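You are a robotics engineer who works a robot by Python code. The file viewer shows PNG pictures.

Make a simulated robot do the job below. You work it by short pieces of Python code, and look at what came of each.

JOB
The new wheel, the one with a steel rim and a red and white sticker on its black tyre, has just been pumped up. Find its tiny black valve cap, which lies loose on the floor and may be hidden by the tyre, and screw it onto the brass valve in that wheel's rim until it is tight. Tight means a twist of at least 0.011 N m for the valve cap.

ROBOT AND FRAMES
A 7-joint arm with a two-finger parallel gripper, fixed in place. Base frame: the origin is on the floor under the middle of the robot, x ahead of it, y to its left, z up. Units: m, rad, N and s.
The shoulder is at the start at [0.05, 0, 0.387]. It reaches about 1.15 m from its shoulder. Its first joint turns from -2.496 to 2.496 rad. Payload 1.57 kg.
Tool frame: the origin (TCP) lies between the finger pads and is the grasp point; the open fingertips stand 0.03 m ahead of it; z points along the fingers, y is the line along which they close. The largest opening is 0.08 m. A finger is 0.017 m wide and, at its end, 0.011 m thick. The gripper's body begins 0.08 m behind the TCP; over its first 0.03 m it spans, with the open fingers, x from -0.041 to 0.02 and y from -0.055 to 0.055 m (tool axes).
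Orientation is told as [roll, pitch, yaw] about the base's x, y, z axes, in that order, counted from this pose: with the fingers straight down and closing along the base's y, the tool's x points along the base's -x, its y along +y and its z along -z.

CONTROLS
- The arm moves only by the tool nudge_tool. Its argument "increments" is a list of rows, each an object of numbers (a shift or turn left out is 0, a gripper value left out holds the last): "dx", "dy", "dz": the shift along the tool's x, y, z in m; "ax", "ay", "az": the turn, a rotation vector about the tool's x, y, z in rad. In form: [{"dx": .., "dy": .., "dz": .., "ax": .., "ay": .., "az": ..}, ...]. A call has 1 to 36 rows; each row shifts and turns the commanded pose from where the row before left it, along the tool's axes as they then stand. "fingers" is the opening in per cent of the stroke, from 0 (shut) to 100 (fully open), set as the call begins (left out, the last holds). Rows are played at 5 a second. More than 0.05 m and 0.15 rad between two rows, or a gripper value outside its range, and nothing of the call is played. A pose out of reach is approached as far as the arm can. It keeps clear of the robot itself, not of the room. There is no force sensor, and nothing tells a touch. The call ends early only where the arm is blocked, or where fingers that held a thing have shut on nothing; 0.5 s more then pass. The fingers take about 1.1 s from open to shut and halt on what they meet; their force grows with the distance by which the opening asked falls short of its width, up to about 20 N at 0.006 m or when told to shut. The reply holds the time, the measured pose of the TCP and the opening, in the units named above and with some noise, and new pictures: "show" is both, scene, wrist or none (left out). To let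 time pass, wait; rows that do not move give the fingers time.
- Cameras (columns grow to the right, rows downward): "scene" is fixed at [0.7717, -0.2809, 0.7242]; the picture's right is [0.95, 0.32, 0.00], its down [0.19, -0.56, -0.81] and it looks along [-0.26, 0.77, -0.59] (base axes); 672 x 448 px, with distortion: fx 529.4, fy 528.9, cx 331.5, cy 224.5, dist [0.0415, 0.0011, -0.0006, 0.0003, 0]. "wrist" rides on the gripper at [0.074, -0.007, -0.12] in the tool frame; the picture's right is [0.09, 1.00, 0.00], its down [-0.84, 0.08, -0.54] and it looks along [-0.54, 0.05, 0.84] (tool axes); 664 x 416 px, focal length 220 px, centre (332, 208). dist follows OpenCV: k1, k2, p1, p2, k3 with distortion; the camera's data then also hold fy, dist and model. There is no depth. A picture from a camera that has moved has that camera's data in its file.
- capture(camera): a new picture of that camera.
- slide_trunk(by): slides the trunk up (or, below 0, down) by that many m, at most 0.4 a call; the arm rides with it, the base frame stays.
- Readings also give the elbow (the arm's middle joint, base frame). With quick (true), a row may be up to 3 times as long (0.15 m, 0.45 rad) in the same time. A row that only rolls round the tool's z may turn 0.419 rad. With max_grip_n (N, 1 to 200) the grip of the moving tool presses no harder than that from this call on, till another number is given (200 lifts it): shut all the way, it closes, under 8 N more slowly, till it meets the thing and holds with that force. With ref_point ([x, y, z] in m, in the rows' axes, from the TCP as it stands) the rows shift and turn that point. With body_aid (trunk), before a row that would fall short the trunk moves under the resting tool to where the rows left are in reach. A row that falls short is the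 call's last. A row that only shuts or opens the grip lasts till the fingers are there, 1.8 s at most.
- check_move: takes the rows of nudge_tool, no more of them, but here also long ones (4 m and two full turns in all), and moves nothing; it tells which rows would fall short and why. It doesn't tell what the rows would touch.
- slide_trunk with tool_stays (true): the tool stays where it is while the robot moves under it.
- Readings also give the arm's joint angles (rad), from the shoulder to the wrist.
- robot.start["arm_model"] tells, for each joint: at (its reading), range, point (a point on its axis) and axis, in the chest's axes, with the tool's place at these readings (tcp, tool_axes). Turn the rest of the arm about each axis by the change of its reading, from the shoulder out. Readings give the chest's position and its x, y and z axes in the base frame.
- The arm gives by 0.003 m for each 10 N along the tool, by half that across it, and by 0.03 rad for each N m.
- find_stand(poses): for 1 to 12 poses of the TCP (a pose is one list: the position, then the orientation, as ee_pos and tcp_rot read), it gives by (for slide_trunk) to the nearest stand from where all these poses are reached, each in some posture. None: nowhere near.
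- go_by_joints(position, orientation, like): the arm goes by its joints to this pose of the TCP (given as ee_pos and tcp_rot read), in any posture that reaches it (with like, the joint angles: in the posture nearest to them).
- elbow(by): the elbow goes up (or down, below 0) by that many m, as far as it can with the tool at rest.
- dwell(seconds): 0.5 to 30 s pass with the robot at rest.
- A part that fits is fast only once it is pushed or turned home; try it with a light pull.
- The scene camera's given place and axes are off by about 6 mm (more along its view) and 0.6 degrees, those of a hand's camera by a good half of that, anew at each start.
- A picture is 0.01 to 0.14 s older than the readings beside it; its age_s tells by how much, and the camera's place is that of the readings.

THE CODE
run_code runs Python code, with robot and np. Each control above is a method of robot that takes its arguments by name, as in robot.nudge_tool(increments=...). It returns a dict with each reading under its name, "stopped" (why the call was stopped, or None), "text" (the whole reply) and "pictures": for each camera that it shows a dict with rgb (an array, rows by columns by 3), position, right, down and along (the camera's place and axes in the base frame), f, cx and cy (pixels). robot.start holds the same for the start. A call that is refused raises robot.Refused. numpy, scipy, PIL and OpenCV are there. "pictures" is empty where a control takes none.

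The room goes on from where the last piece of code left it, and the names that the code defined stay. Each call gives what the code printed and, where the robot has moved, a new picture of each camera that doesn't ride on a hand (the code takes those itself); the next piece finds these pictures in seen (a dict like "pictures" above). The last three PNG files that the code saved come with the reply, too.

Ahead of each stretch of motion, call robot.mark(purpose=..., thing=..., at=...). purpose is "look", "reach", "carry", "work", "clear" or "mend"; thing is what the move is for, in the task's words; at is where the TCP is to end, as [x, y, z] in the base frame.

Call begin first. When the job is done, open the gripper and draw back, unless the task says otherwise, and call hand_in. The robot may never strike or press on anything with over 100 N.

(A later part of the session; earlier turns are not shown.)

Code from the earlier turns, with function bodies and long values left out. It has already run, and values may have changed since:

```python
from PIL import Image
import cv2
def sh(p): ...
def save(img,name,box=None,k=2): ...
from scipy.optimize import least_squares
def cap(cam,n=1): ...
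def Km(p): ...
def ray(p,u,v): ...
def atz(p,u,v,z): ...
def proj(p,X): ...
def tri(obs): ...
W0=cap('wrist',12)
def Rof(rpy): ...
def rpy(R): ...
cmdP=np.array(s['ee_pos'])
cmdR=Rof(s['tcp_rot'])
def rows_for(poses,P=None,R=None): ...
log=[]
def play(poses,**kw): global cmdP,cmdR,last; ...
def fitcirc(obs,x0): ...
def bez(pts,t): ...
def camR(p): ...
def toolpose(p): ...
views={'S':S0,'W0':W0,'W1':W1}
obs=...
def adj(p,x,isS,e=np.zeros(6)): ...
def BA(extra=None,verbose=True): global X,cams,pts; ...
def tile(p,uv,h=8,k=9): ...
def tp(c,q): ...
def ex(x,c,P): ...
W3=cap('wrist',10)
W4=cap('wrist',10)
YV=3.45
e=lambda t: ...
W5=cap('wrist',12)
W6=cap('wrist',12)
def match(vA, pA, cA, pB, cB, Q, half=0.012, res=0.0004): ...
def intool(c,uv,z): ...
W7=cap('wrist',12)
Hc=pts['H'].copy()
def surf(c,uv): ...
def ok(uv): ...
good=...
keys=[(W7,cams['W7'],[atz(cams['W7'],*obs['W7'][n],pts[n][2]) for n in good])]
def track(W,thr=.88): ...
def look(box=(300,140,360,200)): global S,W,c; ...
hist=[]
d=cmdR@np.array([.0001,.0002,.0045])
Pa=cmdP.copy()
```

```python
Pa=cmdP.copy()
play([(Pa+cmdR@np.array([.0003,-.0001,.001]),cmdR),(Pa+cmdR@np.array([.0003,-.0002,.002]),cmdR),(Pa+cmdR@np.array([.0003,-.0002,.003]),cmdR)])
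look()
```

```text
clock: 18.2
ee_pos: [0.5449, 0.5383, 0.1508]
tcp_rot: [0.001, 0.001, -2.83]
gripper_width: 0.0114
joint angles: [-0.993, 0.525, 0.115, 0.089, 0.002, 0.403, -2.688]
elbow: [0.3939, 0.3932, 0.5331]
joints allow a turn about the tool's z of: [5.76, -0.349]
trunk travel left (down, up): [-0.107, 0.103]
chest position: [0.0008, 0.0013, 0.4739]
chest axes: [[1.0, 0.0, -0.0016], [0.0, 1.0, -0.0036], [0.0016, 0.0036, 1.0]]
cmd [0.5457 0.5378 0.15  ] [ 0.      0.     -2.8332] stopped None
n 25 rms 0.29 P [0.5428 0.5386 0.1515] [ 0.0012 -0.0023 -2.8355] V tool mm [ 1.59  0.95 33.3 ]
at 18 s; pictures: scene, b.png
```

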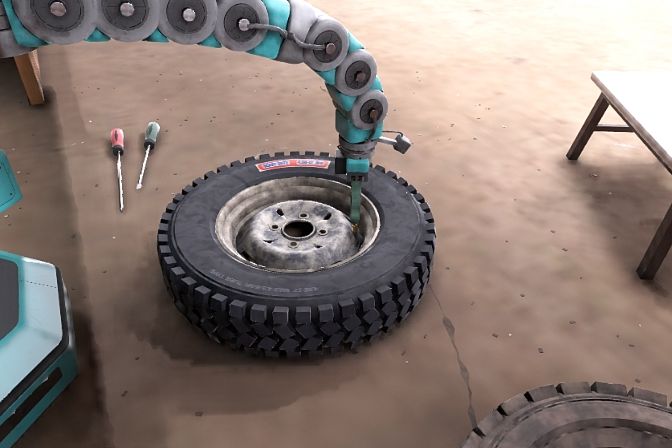

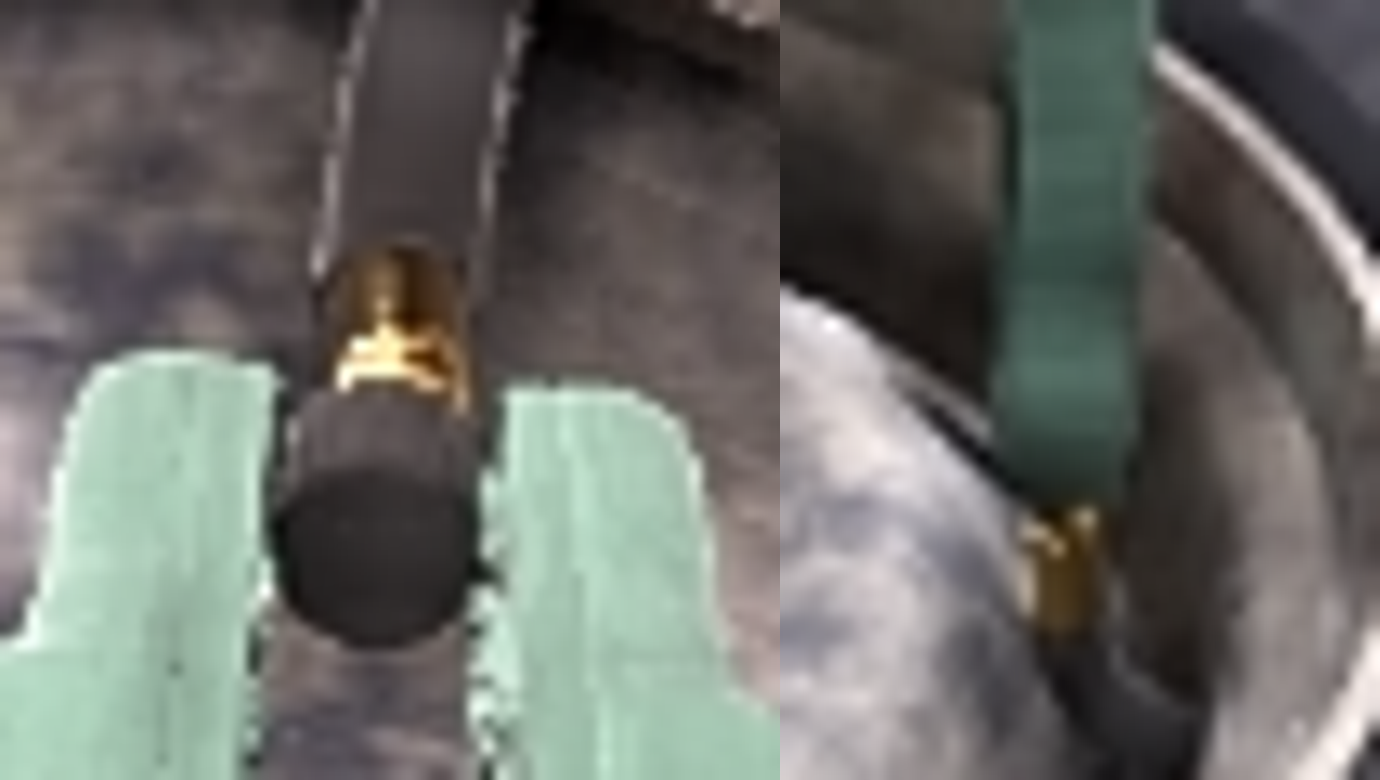

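```python
Pa=cmdP.copy()
play([(Pa+cmdR@np.array([.0004,.0013,0])*t,cmdR) for t in (.5,1)])
look()
```

```text
clock: 19.0
ee_pos: [0.5469, 0.5376, 0.1481]
tcp_rot: [0.0, 0.001, -2.83]
gripper_width: 0.0114
joint angles: [-0.99, 0.525, 0.113, 0.089, 0.003, 0.401, -2.691]
elbow: [0.395, 0.3935, 0.5312]
joints allow a turn about the tool's z of: [5.76, -0.349]
trunk travel left (down, up): [-0.107, 0.103]
chest position: [0.0011, 0.0016, 0.4736]
chest axes: [[1.0, 0.0, -0.0021], [0.0, 1.0, -0.0042], [0.0021, 0.0042, 1.0]]
cmd [0.5465 0.5367 0.15  ] [ 0.      0.     -2.8332] stopped None
n 24 rms 0.6 P [0.5441 0.5375 0.1484] [ 0.0001 -0.0008 -2.8354] V tool mm [ 0.64 -0.47 30.23]
at 19 s; pictures: scene, b.png
```

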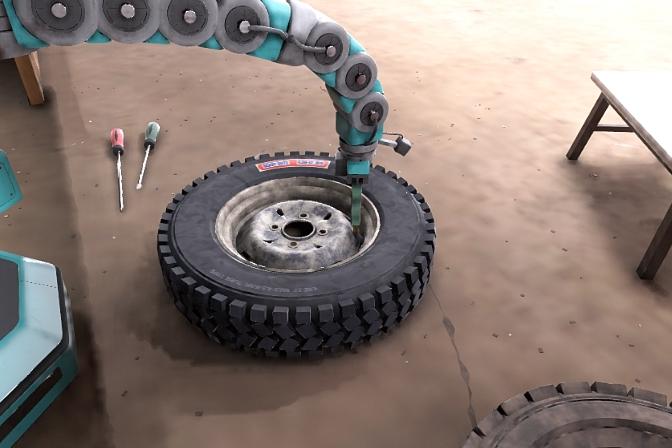

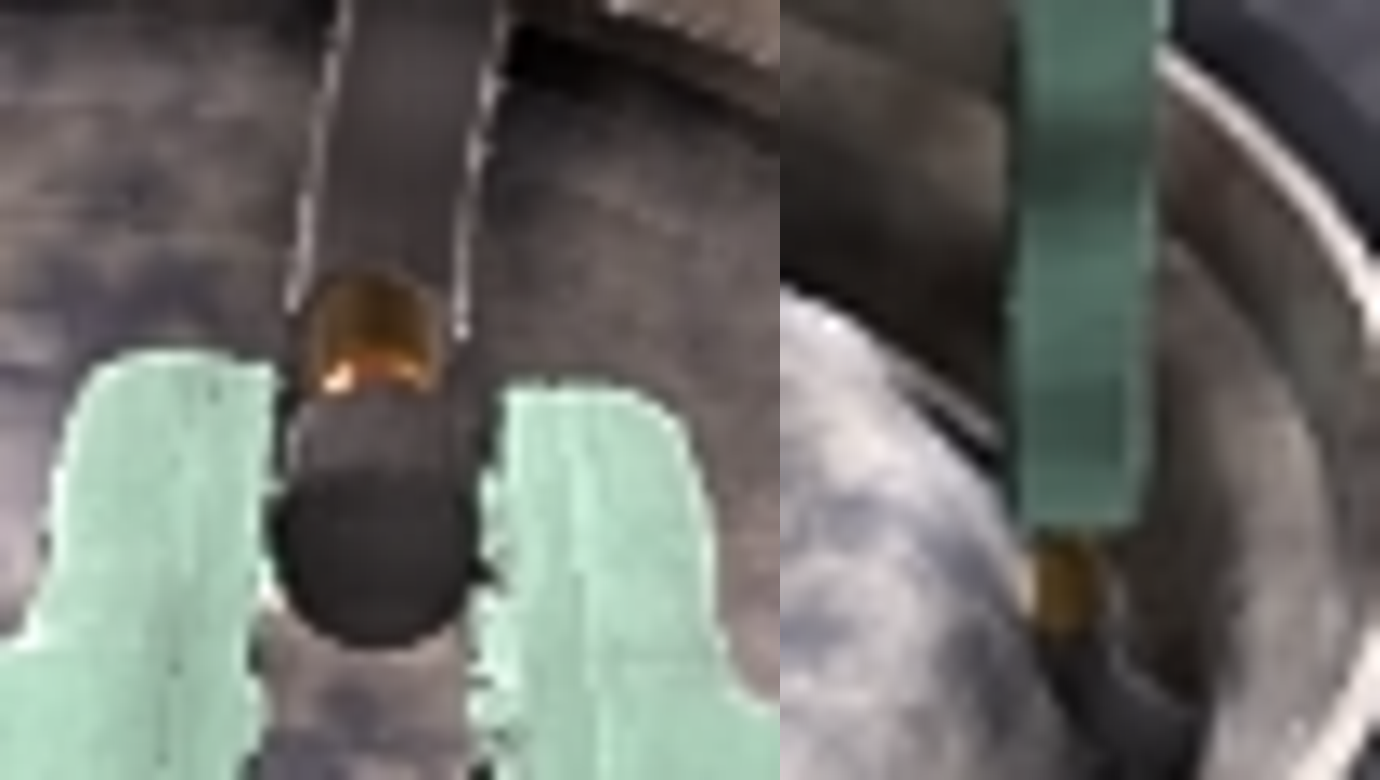

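```python
Pa=cmdP.copy()
play([(Pa+cmdR@np.array([-.0002,-.0003,.0035])*t,cmdR) for t in (.35,.7,1)])
look()
```

```text
clock: 20.0
ee_pos: [0.5454, 0.5381, 0.1464]
tcp_rot: [0.0, -0.001, -2.831]
gripper_width: 0.0114
joint angles: [-0.986, 0.527, 0.113, 0.087, 0.007, 0.401, -2.695]
elbow: [0.3937, 0.3934, 0.527]
joints allow a turn about the tool's z of: [5.76, -0.349]
trunk travel left (down, up): [-0.107, 0.103]
chest position: [0.001, 0.0015, 0.4738]
chest axes: [[1.0, 0.0001, -0.0019], [-0.0001, 1.0, -0.004], [0.0019, 0.004, 1.0]]
cmd [0.5462 0.5369 0.1465] [ 0.      0.     -2.8332] stopped None
n 26 rms 0.2 P [0.5445 0.5374 0.1468] [-0.0021 -0.0027 -2.8352] V tool mm [ 0.33 -0.66 28.57]
at 20 s; pictures: scene, b.png
```

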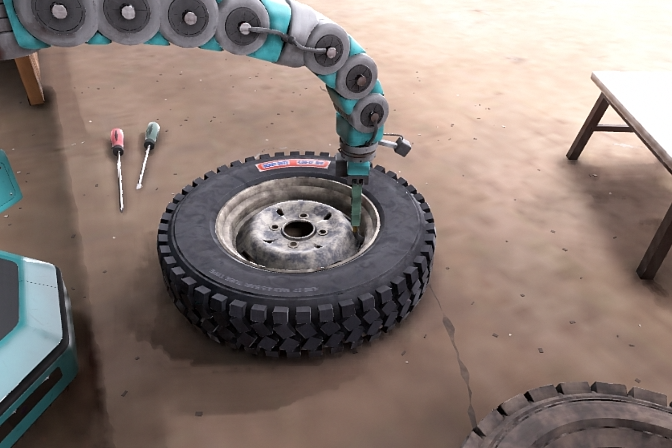

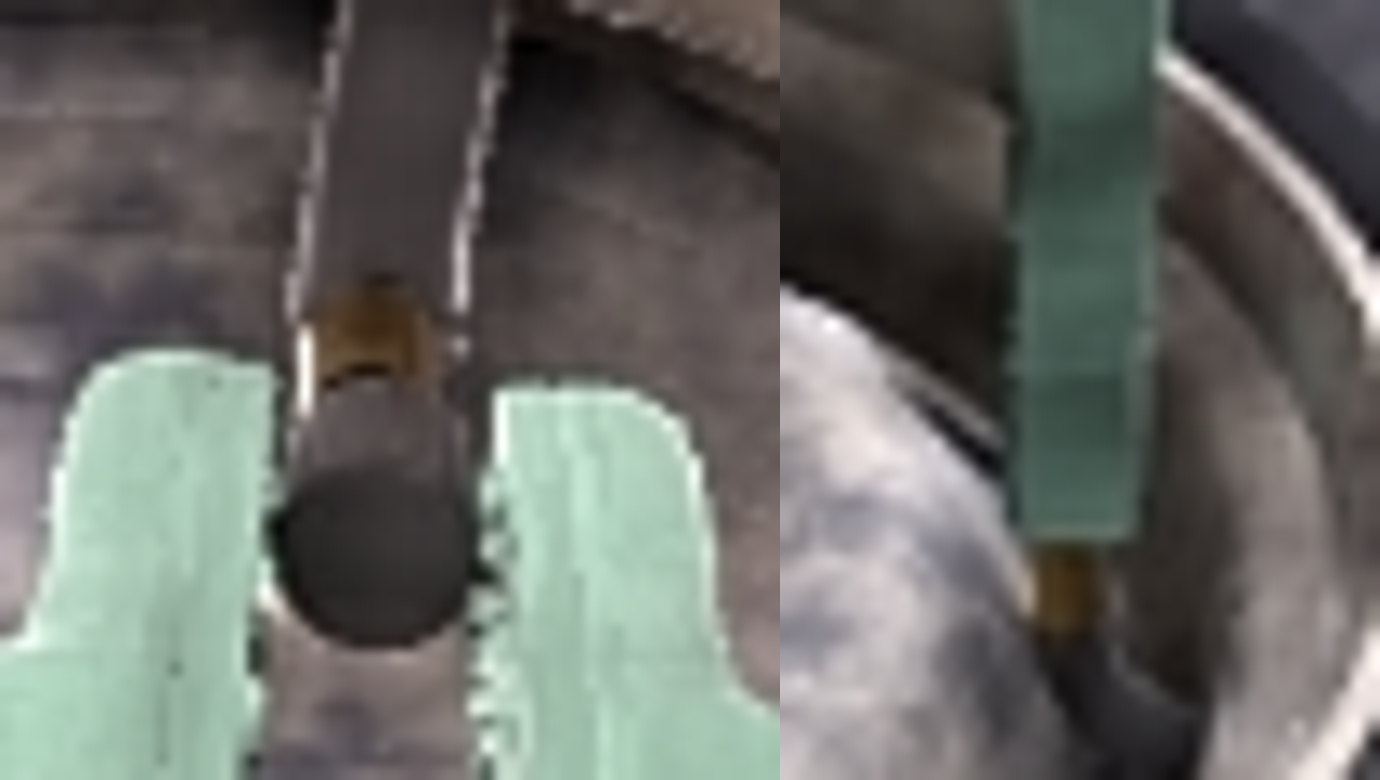

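```python
ecc=np.array([.0009,-.0001,0]); yaw=YV
def turn(ang,shift,step=.145,nshift=None,**kw):
    global yaw
    n=int(np.ceil(abs(ang)/step)); A=cmdP+cmdR@ecc; ps=[]
    for i in range(1,n+1):
        R=Rof([0,0,yaw-ang*i/n]); ps.append((A+np.array(shift)*min(1,i/(nshift or n))-R@ecc,R))
    yaw-=ang
    return play(ps,**kw)
for v in ['W1','W5','W6']:
    keys.append((views[v],cams[v],[atz(cams[v],*obs[v][n],pts[n][2]) for n in obs[v] if n in pts and n not in ('V','Vb','K') and (n not in good)]))
keys.append((W0,cams['W0'],[atz(cams['W0'],*obs['W0'][n],pts[n][2]) for n in 'ABD']))
robot.mark(purpose='work',thing='valve cap',at=[0.5455,0.5375,0.145])
turn(1.58,cmdR@np.array([-.0004,-.0005,.0009]),nshift=3)
look(); save(W,'a.png')
```

```text
clock: 22.5
ee_pos: [0.5454, 0.5386, 0.1445]
tcp_rot: [-0.002, 0.001, 1.874]
gripper_width: 0.0114
joint angles: [-1.229, 0.562, 0.276, 0.033, 0.065, 0.445, -1.208]
elbow: [0.3727, 0.4008, 0.5029]
joints allow a turn about the tool's z of: [4.189, -2.094]
trunk travel left (down, up): [-0.107, 0.103]
chest position: [-0.0, 0.0027, 0.4706]
chest axes: [[1.0, 0.0002, -0.0019], [-0.0002, 1.0, -0.0043], [0.0019, 0.0043, 1.0]]
cmd [0.5461 0.5385 0.1456] [0.   0.   1.87] stopped None
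few 3
at 22 s; pictures: scene, b.png, a.png
```

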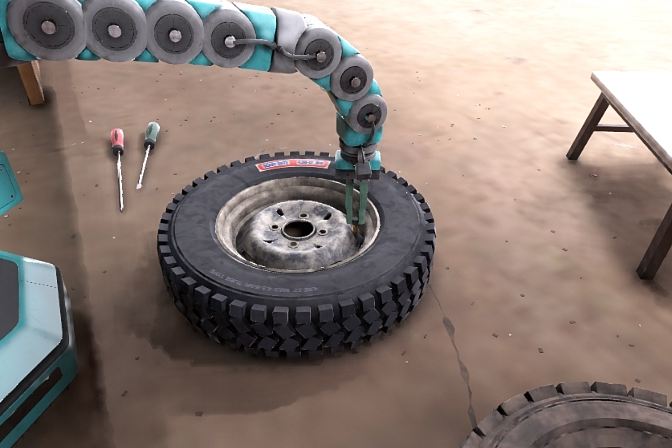

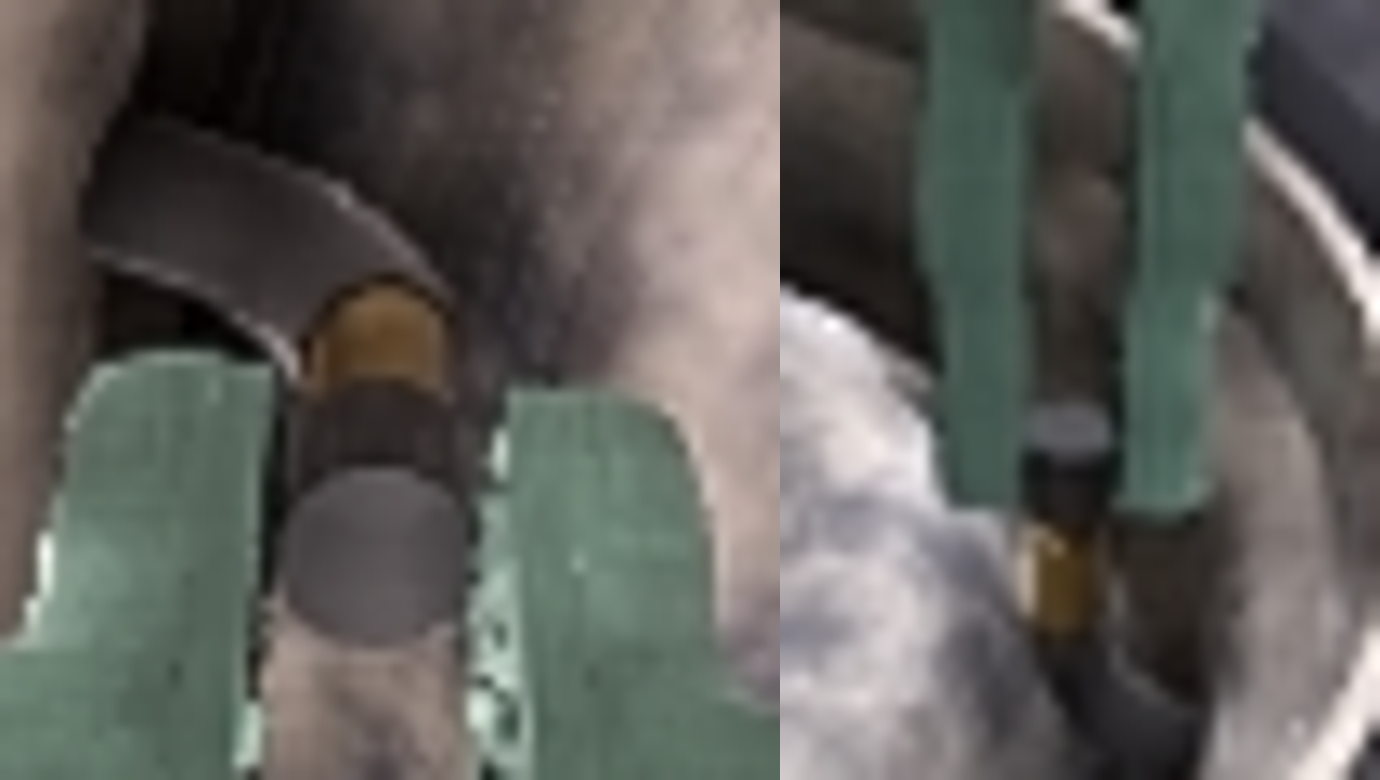

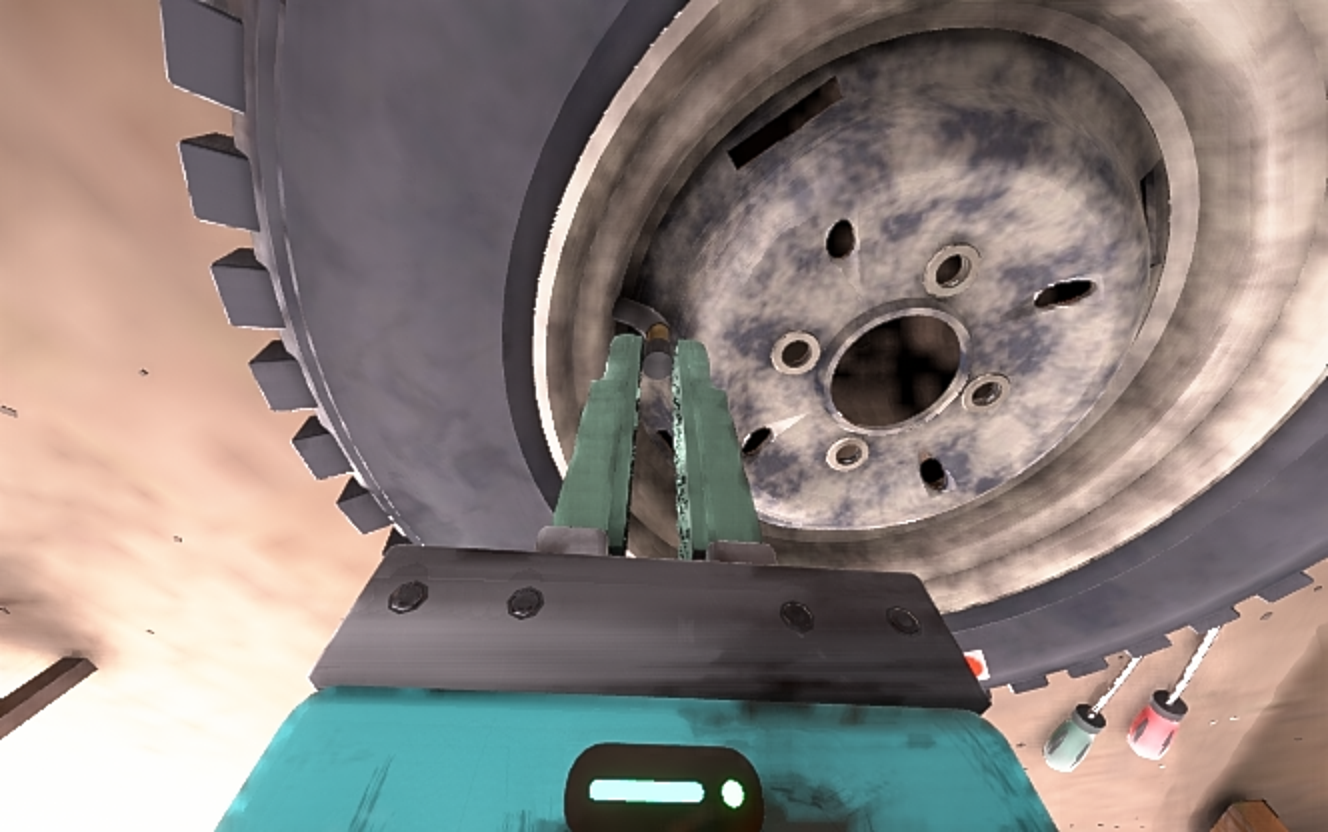

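```python
def enh(W,box=(319,165,340,193),k=12):
    g=W['rgb'].mean(2)[box[1]:box[3],box[0]:box[2]]
    side=W['rgb'].mean(2)[171:175,325:334]; m=side.mean()
    a=np.clip((g/m-1)*500+128,0,255).astype(np.uint8)
    return cv2.resize(a,None,fx=k,fy=k,interpolation=cv2.INTER_NEAREST)
Ws=[W5,W6,W7]+[h[0] for h in hist]; print(len(Ws))
Image.fromarray(np.vstack([np.hstack([enh(w) for w in Ws[:5]]),np.hstack([enh(w) for w in Ws[-5:]])])).save('a.png')
for w in Ws:
    p=w['rgb'].mean(2)[171:175,324:335].mean(0); print((100*(p/p.mean()-1)).round(0),p.mean().round())
def pnp(W,o):
    Qs=np.array([pts[n] for n in o]);U=np.array(list(o.values()))
    f=lambda e: np.r_[((proj(adj(W,X,False,e),Qs)-U)/.4).ravel(),e[:3]/.001,e[3:]/.002]
    r=least_squares(f,np.zeros(6),x_scale=.001); c=adj(W,X,False,r.x)
    print((r.fun[:-6]*.4).round(1),c['P'],rpy(c['R']),'V tool',(1000*c['R'].T@(pts['V']-c['P'])).round(2)); return c
c=pnp(W,dict(A=(475.5,134.8),B=(397.7,176.5),C=(423.7,227),D=(493,195.8),H=(448,185.7)))
```

```text
11
[-1. -4.  2.  3. -0.  4.  6.  3.  0. -5. -8.] 78.0
[ 14.   7.   6.  10.   1.  -2.  -3.  -5.  -7.  -7. -14.] 84.0
[ 13.  10.  10.  10.   3.  -1.  -4.  -5.  -8. -12. -15.] 79.0
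[ 23.   9.   9.  10.   1.  -4.  -3.  -9. -11. -13. -12.] 78.0
[ 21.  11.  12.  13.   5.  -1.  -4.  -8. -12. -14. -23.] 83.0
[ 18.   7.   5.  10.   3.  -4.  -3.  -5.  -7.  -8. -16.] 78.0
[ 14.   3.   3.  10.  -1.  -3.   3.  -7.  -8.  -0. -13.] 83.0
[ 13.   3.   9.   8.   1.  -0.   1.  -4. -12. -15.  -4.] 86.0
[ 16.   7.   6.   7.   3.   2.  -1.  -4. -10.  -9. -17.] 80.0
[ 22.   9.   6.   4.  -2.  -3.  -4.  -7. -10.  -4. -11.] 80.0
[ -7.   1. -10.  -4.  -4.  -4.  -0.  -1.  11.  11.   8.] 44.0
[ 0.5 -0.   0.4 -0.4  0.4 -0.8 -0.1  0.2 -1.1  0.8] [0.5441 0.5389 0.1464] [-0.0011  0.0006  1.8704] V tool [ 0.83 -0.2  28.15]
at 22 s; pictures: a.png
```

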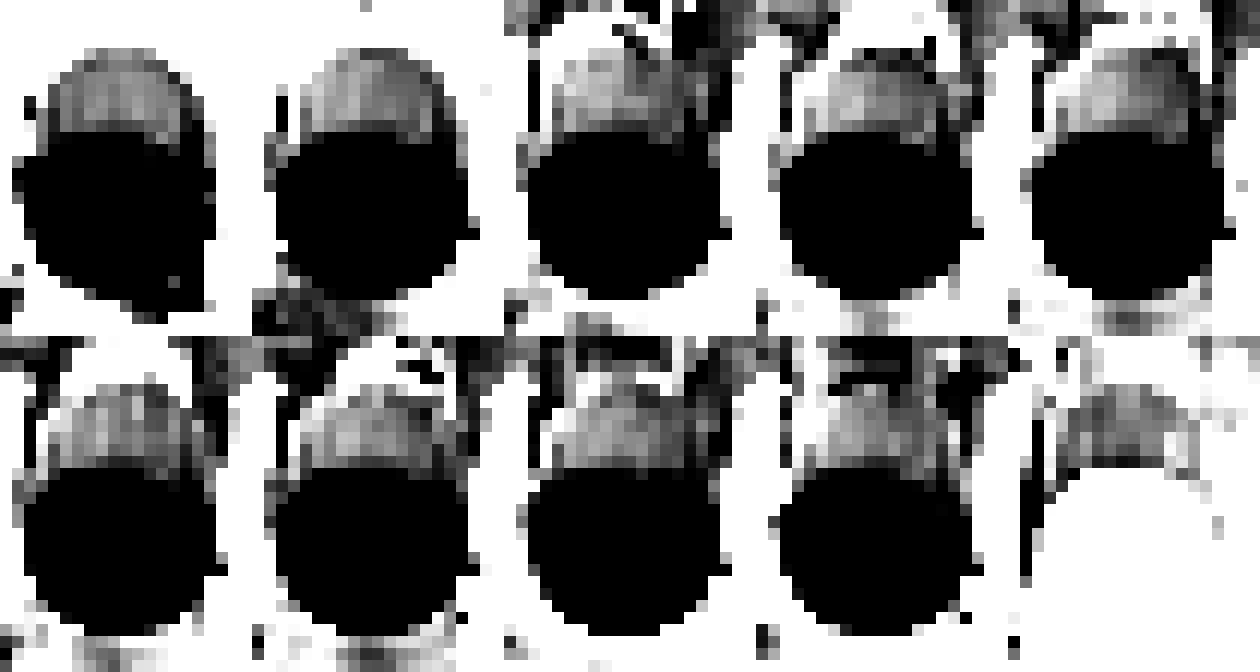

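```python
def addkey(W,c):
    QQ=[pts[n] for n in 'ABCD']
    for r_,n_ in ((.066,12),(.05,8)):
        for a in np.arange(n_)*2*np.pi/n_+.18:
            QQ.append(np.array([Hc[0]+r_*np.cos(a),Hc[1]+r_*np.sin(a),.080]))
    keys.append((W,c,[Q for Q in QQ if ok(proj(c,Q)[0])]))
addkey(W,c)
turn(2.0,[0,0,-.0005])
look(); save(W,'a.png')
```

```text
clock: 25.7
ee_pos: [0.5467, 0.5374, 0.143]
tcp_rot: [0.001, 0.003, -0.132]
gripper_width: 0.0114
joint angles: [-1.222, 0.567, 0.272, 0.028, 0.075, 0.449, 0.796]
elbow: [0.3771, 0.399, 0.5004]
joints allow a turn about the tool's z of: [2.094, -4.014]
trunk travel left (down, up): [-0.107, 0.103]
chest position: [0.0022, 0.0018, 0.473]
chest axes: [[1.0, -0.0002, -0.002], [0.0001, 1.0, -0.0043], [0.002, 0.0043, 1.0]]
cmd [0.5474 0.5376 0.1451] [ 0.    0.   -0.13] stopped None
n 12 rms 1.6 P [0.5456 0.5394 0.1449] [-0.0037  0.0064 -0.1345] V tool mm [ 0.7  -1.23 26.72]
at 26 s; pictures: scene, b.png, a.png
```

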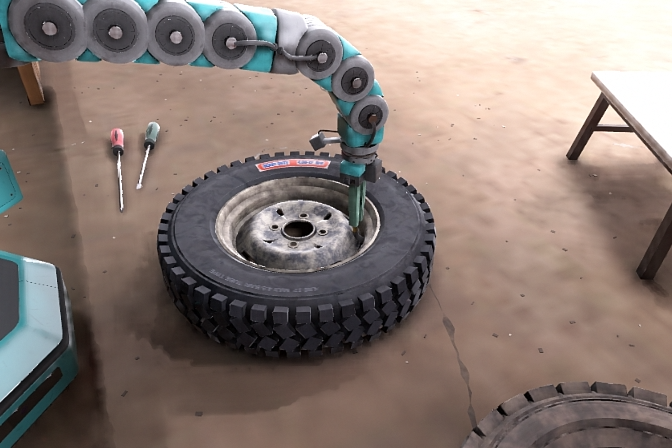

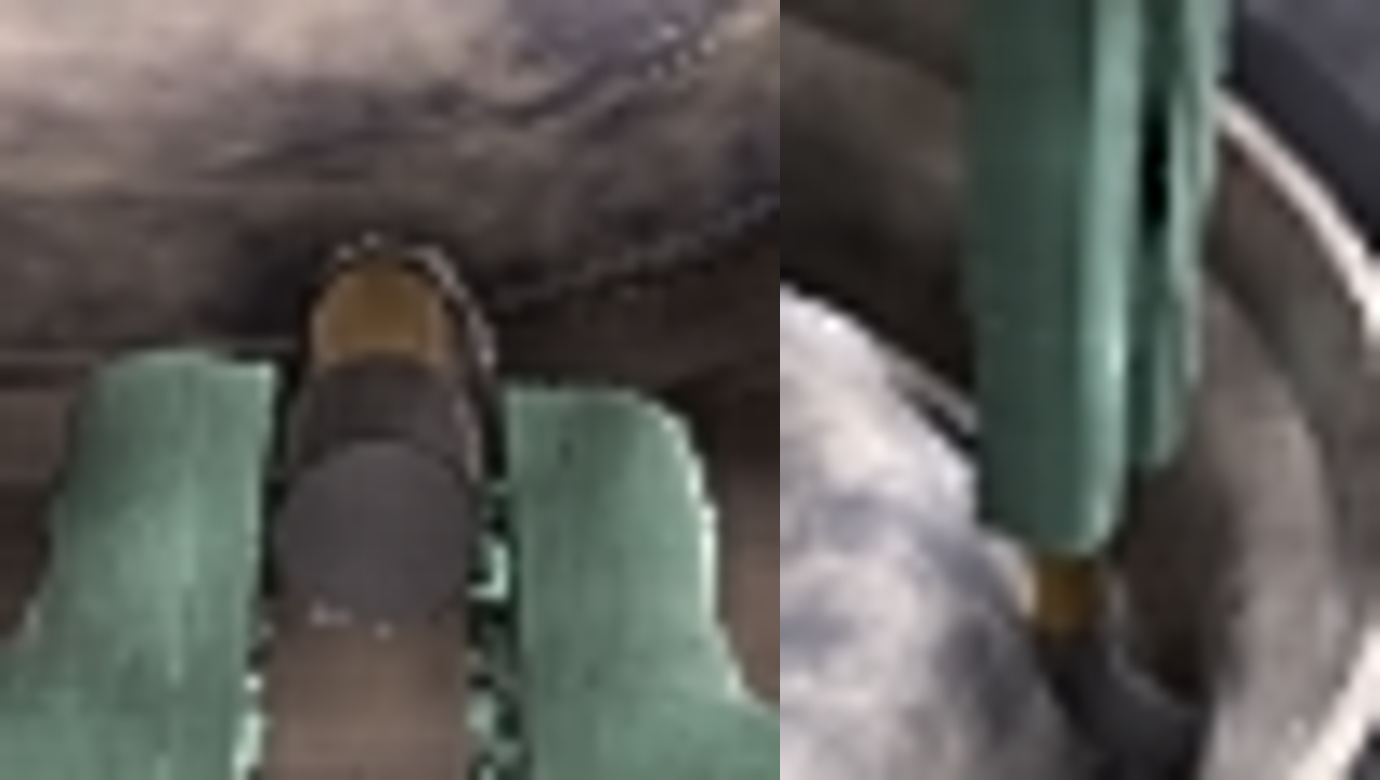

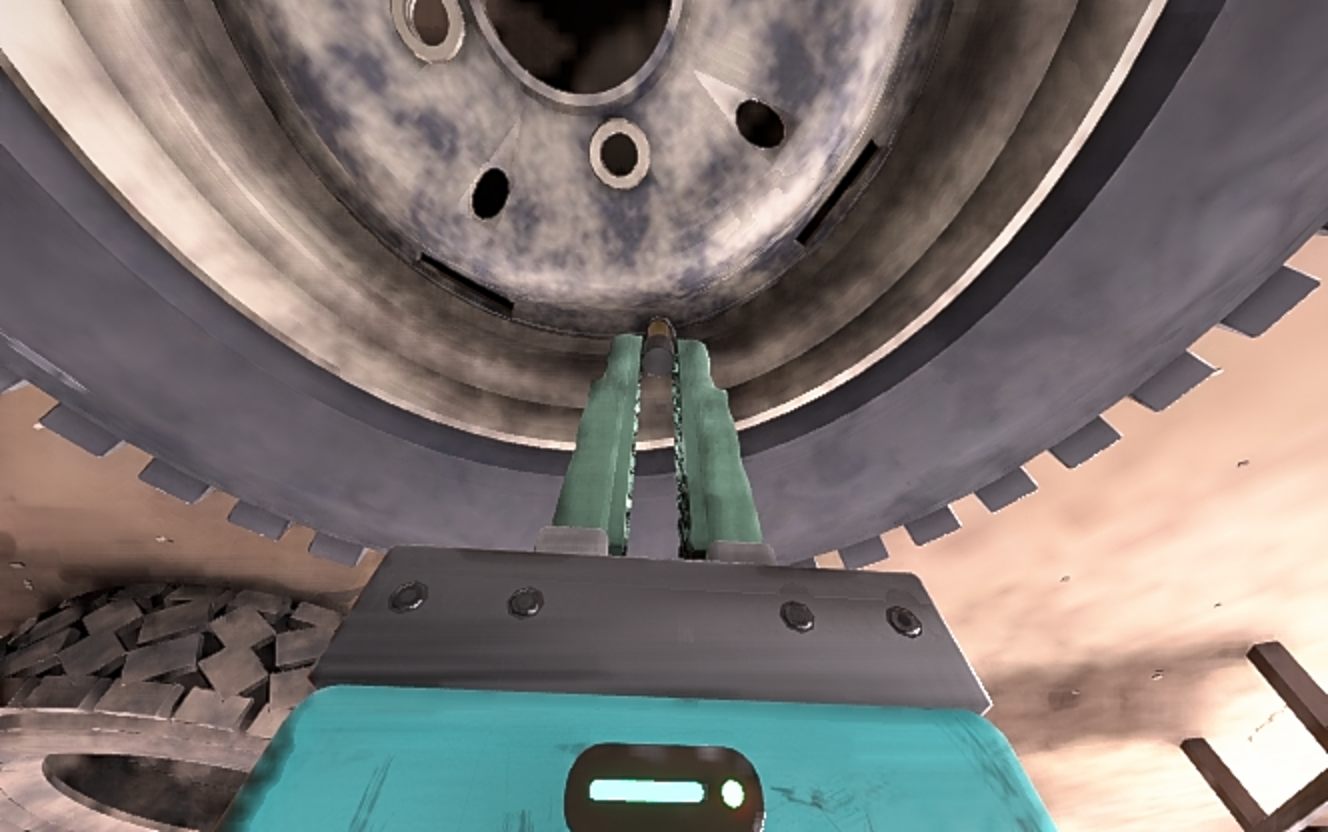

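```python
def big(W,box=(317,160,341,192),k=14,lo=None):
    a=W['rgb'][box[1]:box[3],box[0]:box[2]]; m=W['rgb'][170:174,325:334].mean()
    return cv2.resize(np.clip((a/m-1)*220+128,0,255).astype(np.uint8),None,fx=k,fy=k,interpolation=cv2.INTER_CUBIC)
Wm=cap('wrist',40)
Image.fromarray(np.vstack([np.hstack([big(w) for w in (W3,W4,W5,W6)]),np.hstack([big(w) for w in (hist[3][0],hist[-3][0],hist[-2][0],Wm)])])).save('a.png')
for r in range(168,175):
    p=Wm['rgb'].mean(2)[r,324:335]; print(r,(100*(p/p.mean()-1)).round(0))
for P_,R_,l in log: print(round(((l['tcp_rot'][2]-rpy(R_)[2])+np.pi)%(2*np.pi)-np.pi,4),np.array(l['ee_pos'])-P_,l['gripper_width'])
```

```text
168 [ 24.  -3. -19. -23. -14.  -9. -12. -17.  -5.  33.  45.]
169 [ -9.  -8. -16. -15.  -3.  -2.  -1.  -4.   1.  19.  37.]
170 [-15. -10. -17. -13.  -3.  -3.   4.   4.  12.  22.  17.]
171 [-20. -11. -20. -15.  -6.  -6.   4.   6.  22.  23.  23.]
172 [-21. -16. -20. -14. -11.  -6.   9.  14.  26.  23.  15.]
173 [-15. -15. -21. -20. -20. -14.  -2.  10.  33.  35.  30.]
174 [-44. -21. -13.  14.  20.  24.  20.   7.  -8.  -4.   4.]
0.001 [-0.0002 -0.0003 -0.0044] 0.08
0.001 [-0.0006  0.0007 -0.0028] 0.0316
0.001 [ 0.0011  0.0003 -0.0006] 0.0316
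0.002 [ 0.0014  0.0007 -0.0022] 0.0114
0.0035 [ 0.0006 -0.0011 -0.0003] 0.0114
0.0032 [ 0.0005 -0.0002  0.0018] 0.0114
0.0032 [ 0.0013 -0.0004 -0.0017] 0.0114
0.0032 [ 0.0013 -0.0005 -0.0008] 0.0114
0.0012 [ 0.001  -0.0007  0.0016] 0.0114
0.0032 [-0.0005 -0.0003 -0.0003] 0.0114
0.0032 [ 0.0002 -0.0003 -0.0014] 0.0114
0.0032 [-0.0008  0.0005  0.0008] 0.0114
0.0032 [ 0.0004  0.0009 -0.0019] 0.0114
0.0022 [-0.0008  0.0012 -0.0001] 0.0114
0.004 [-0.0007  0.0001 -0.0011] 0.0114
-0.002 [-0.0007 -0.0002 -0.0021] 0.0114
at 26 s; pictures: a.png
```

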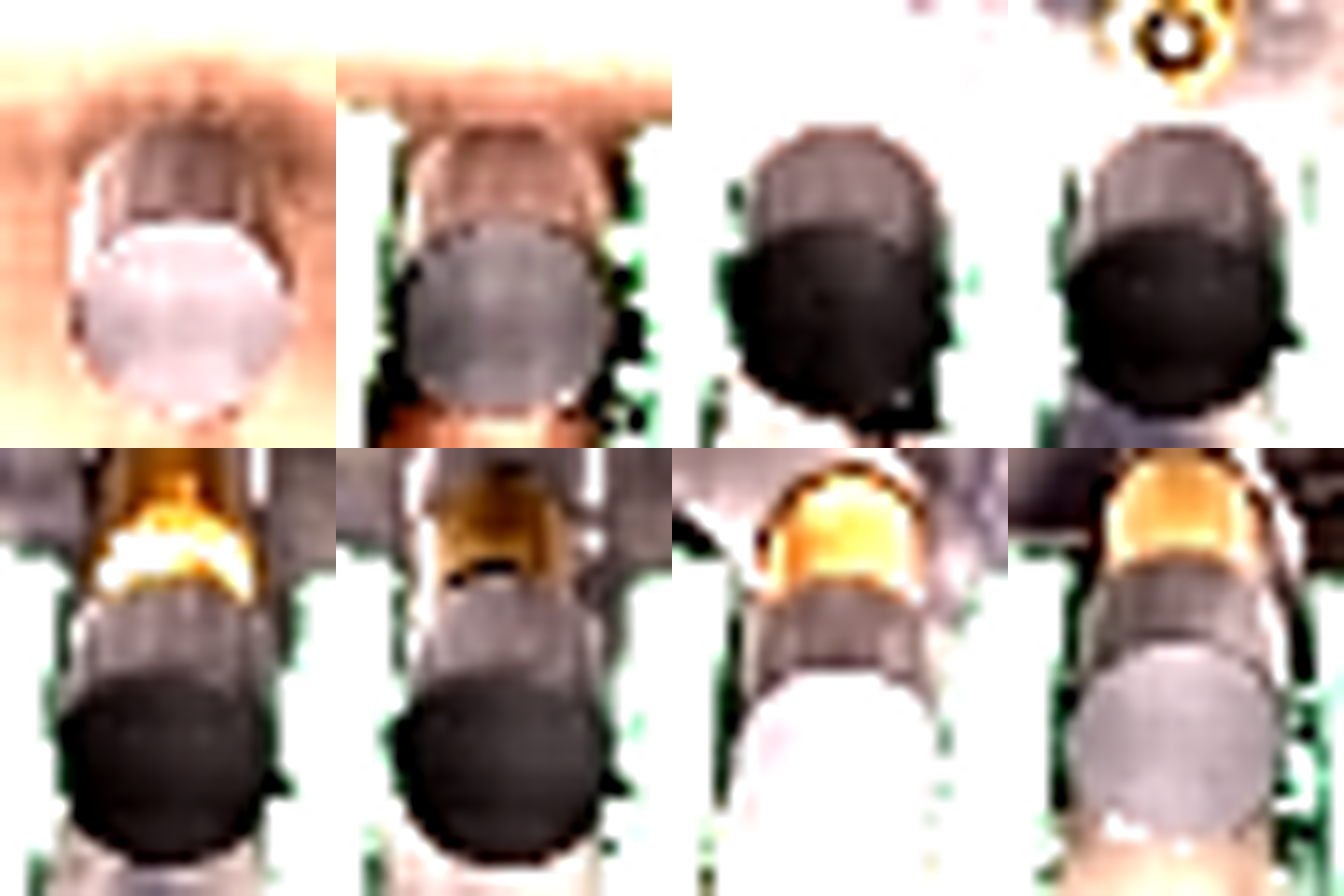

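```python
ecc=np.array([.002,-.0001,0])
turn(1.0,[0,0,-.0002]); look()
import shutil; shutil.copy('b.png','a.png')
turn(1.0,[0,0,-.0002]); look(); save(W,'c.png')
```

```text
clock: 27.5
ee_pos: [0.5461, 0.5366, 0.1444]
tcp_rot: [0.005, 0.002, -1.132]
gripper_width: 0.0114
joint angles: [-1.244, 0.565, 0.286, 0.031, 0.073, 0.442, 1.789]
elbow: [0.3724, 0.3985, 0.5054]
joints allow a turn about the tool's z of: [1.222, -5.061]
trunk travel left (down, up): [-0.107, 0.103]
chest position: [0.0014, 0.0025, 0.4761]
chest axes: [[1.0, 0.0, -0.002], [-0.0001, 1.0, -0.0044], [0.002, 0.0044, 1.0]]
cmd [0.5463 0.536  0.1449] [ 0.    0.   -1.13] stopped None
n 15 rms 0.68 P [0.5449 0.537  0.1446] [-0.0039  0.0041 -1.1394] V tool mm [ 1.1   0.28 26.44]
clock: 29.6
ee_pos: [0.5439, 0.5355, 0.1445]
tcp_rot: [0.002, 0.001, -2.133]
gripper_width: 0.0113
joint angles: [-1.253, 0.567, 0.291, 0.03, 0.073, 0.447, 2.793]
elbow: [0.3683, 0.4005, 0.5031]
joints allow a turn about the tool's z of: [0.175, -6.109]
trunk travel left (down, up): [-0.107, 0.103]
chest position: [0.0007, 0.0019, 0.4734]
chest axes: [[1.0, 0.0, -0.0022], [0.0, 1.0, -0.0046], [0.0022, 0.0046, 1.0]]
cmd [0.5444 0.536  0.1447] [ 0.    0.   -2.13] stopped None
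n 15 rms 0.81 P [0.5424 0.5354 0.1447] [-0.0055 -0.003  -2.1501] V tool mm [ 3.55  0.38 26.48]
at 30 s; pictures: scene, a.png, b.png, c.png
```

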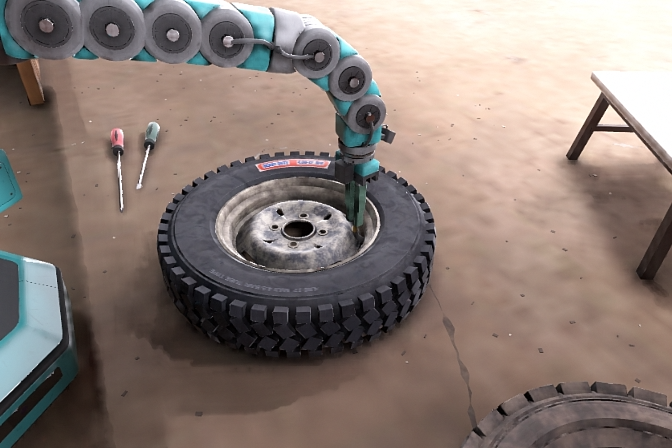

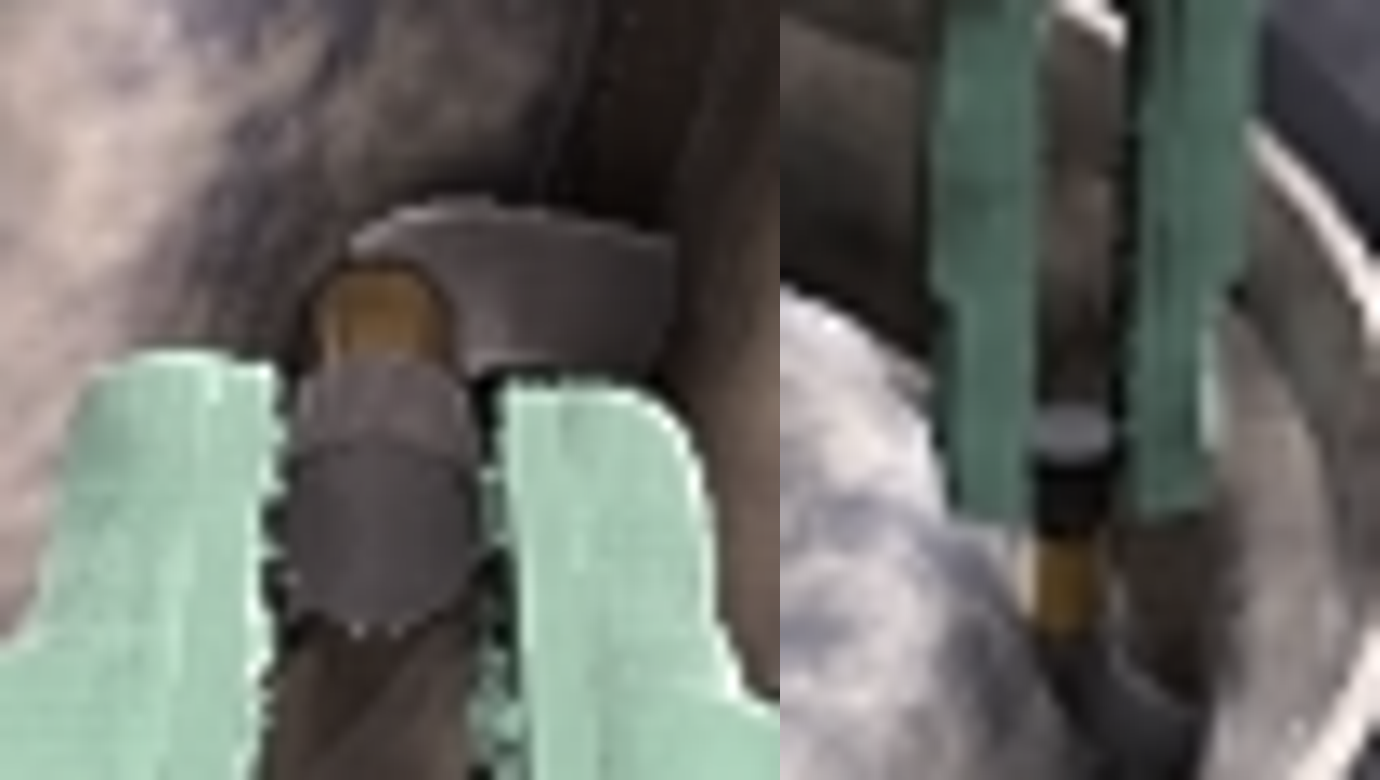

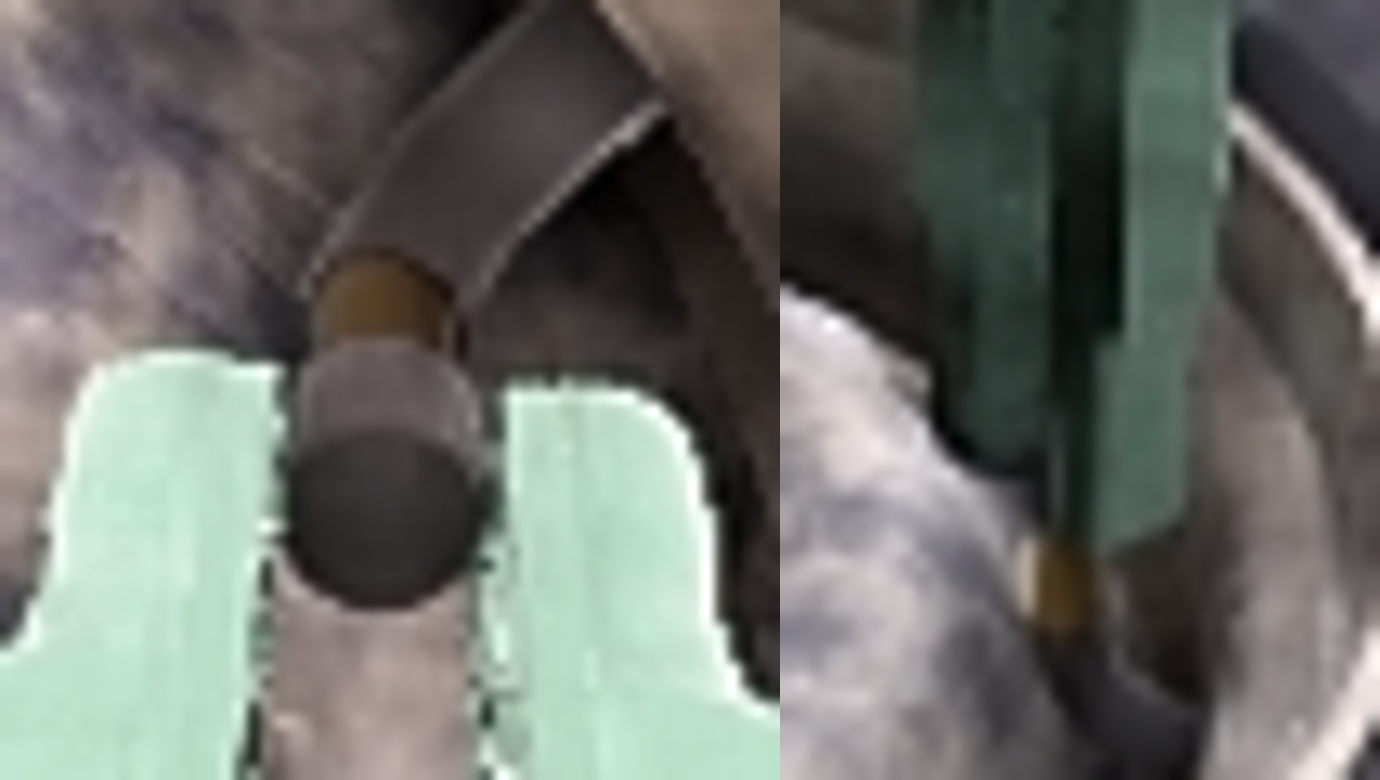

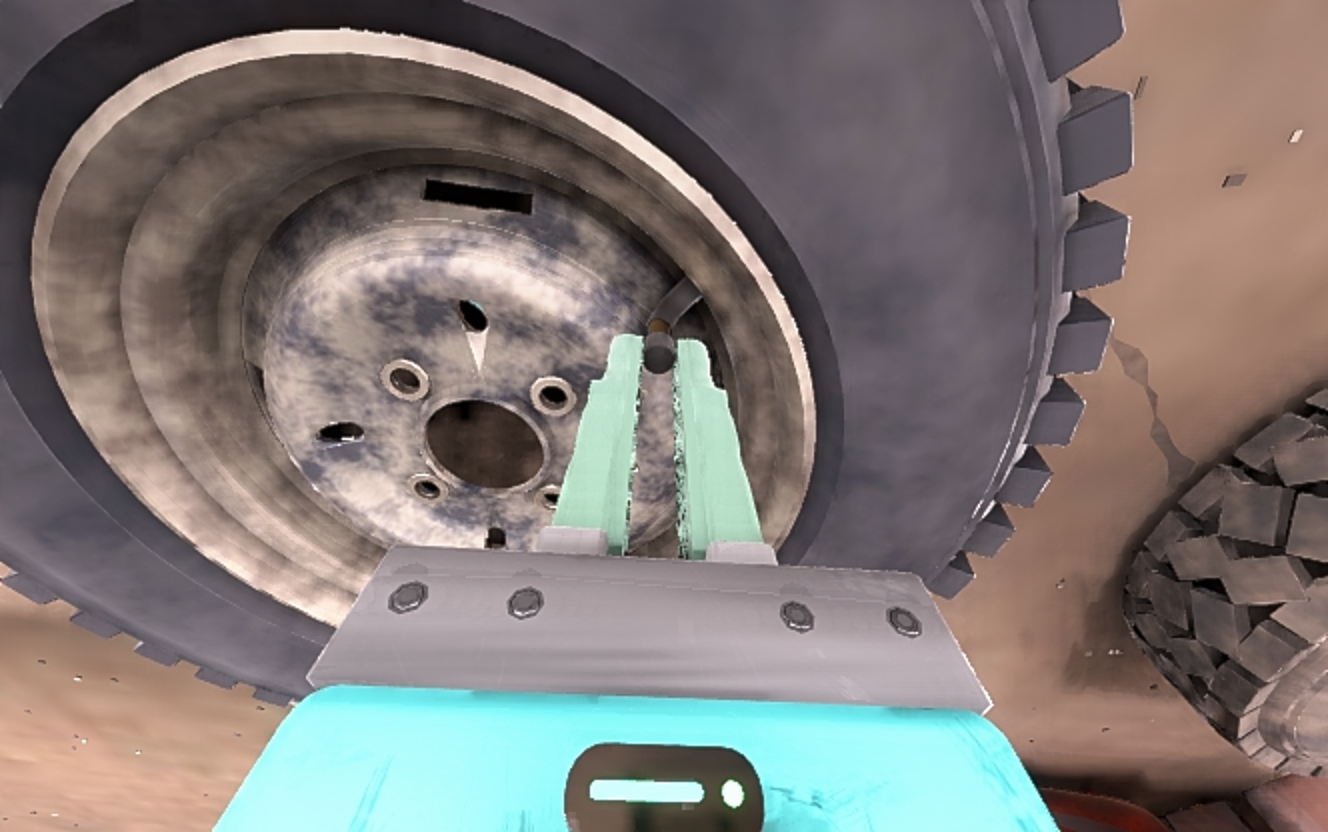

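```python
AX=np.array([.5456,.5382,.1437])
robot.mark(purpose='work',thing='valve cap',at=AX.tolist())
play([(cmdP,cmdR)],fingers=30)
assert last['gripper_width']>.02
Wo1=cap('wrist',12); So1=cap('scene',12)
y0=yaw+.1; ps=[(AX,Rof([0,0,y0]))]+[(AX,Rof([0,0,y0+(1.87-y0)*i/10])) for i in range(1,11)]
play(ps); yaw=1.87
look(); Wo2=cap('wrist',30); So2=cap('scene',30)
save(Wo1,'a.png',(300,140,360,200),13)
```

```text
clock: 30.6
ee_pos: [0.5442, 0.5364, 0.145]
tcp_rot: [0.0, 0.0, -2.133]
gripper_width: 0.0242
joint angles: [-1.25, 0.569, 0.29, 0.026, 0.077, 0.45, 2.794]
elbow: [0.371, 0.3986, 0.5013]
joints allow a turn about the tool's z of: [0.175, -6.109]
trunk travel left (down, up): [-0.107, 0.103]
chest position: [0.0006, 0.0017, 0.4735]
chest axes: [[1.0, 0.0, -0.0019], [0.0, 1.0, -0.0042], [0.0019, 0.0042, 1.0]]
cmd [0.5444 0.536  0.1447] [ 0.    0.   -2.13] stopped None
clock: 33.5
ee_pos: [0.546, 0.5377, 0.1447]
tcp_rot: [0.001, -0.003, 1.867]
gripper_width: 0.0242
joint angles: [-0.428, 0.574, -0.271, 0.024, -0.075, 0.445, -0.887]
elbow: [0.4207, 0.3534, 0.5032]
joints allow a turn about the tool's z of: [4.189, -2.094]
trunk travel left (down, up): [-0.107, 0.103]
chest position: [0.0007, 0.0015, 0.4823]
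chest axes: [[1.0, -0.0002, -0.0024], [0.0002, 1.0, -0.0037], [0.0024, 0.0037, 1.0]]
cmd [0.5456 0.5382 0.1437] [0.   0.   1.87] stopped None
n 24 rms 0.41 P [0.5444 0.5392 0.1467] [ 0.0003 -0.0029  1.8621] V tool mm [ 1.08  0.16 28.48]
at 34 s; pictures: scene, b.png, a.png
```

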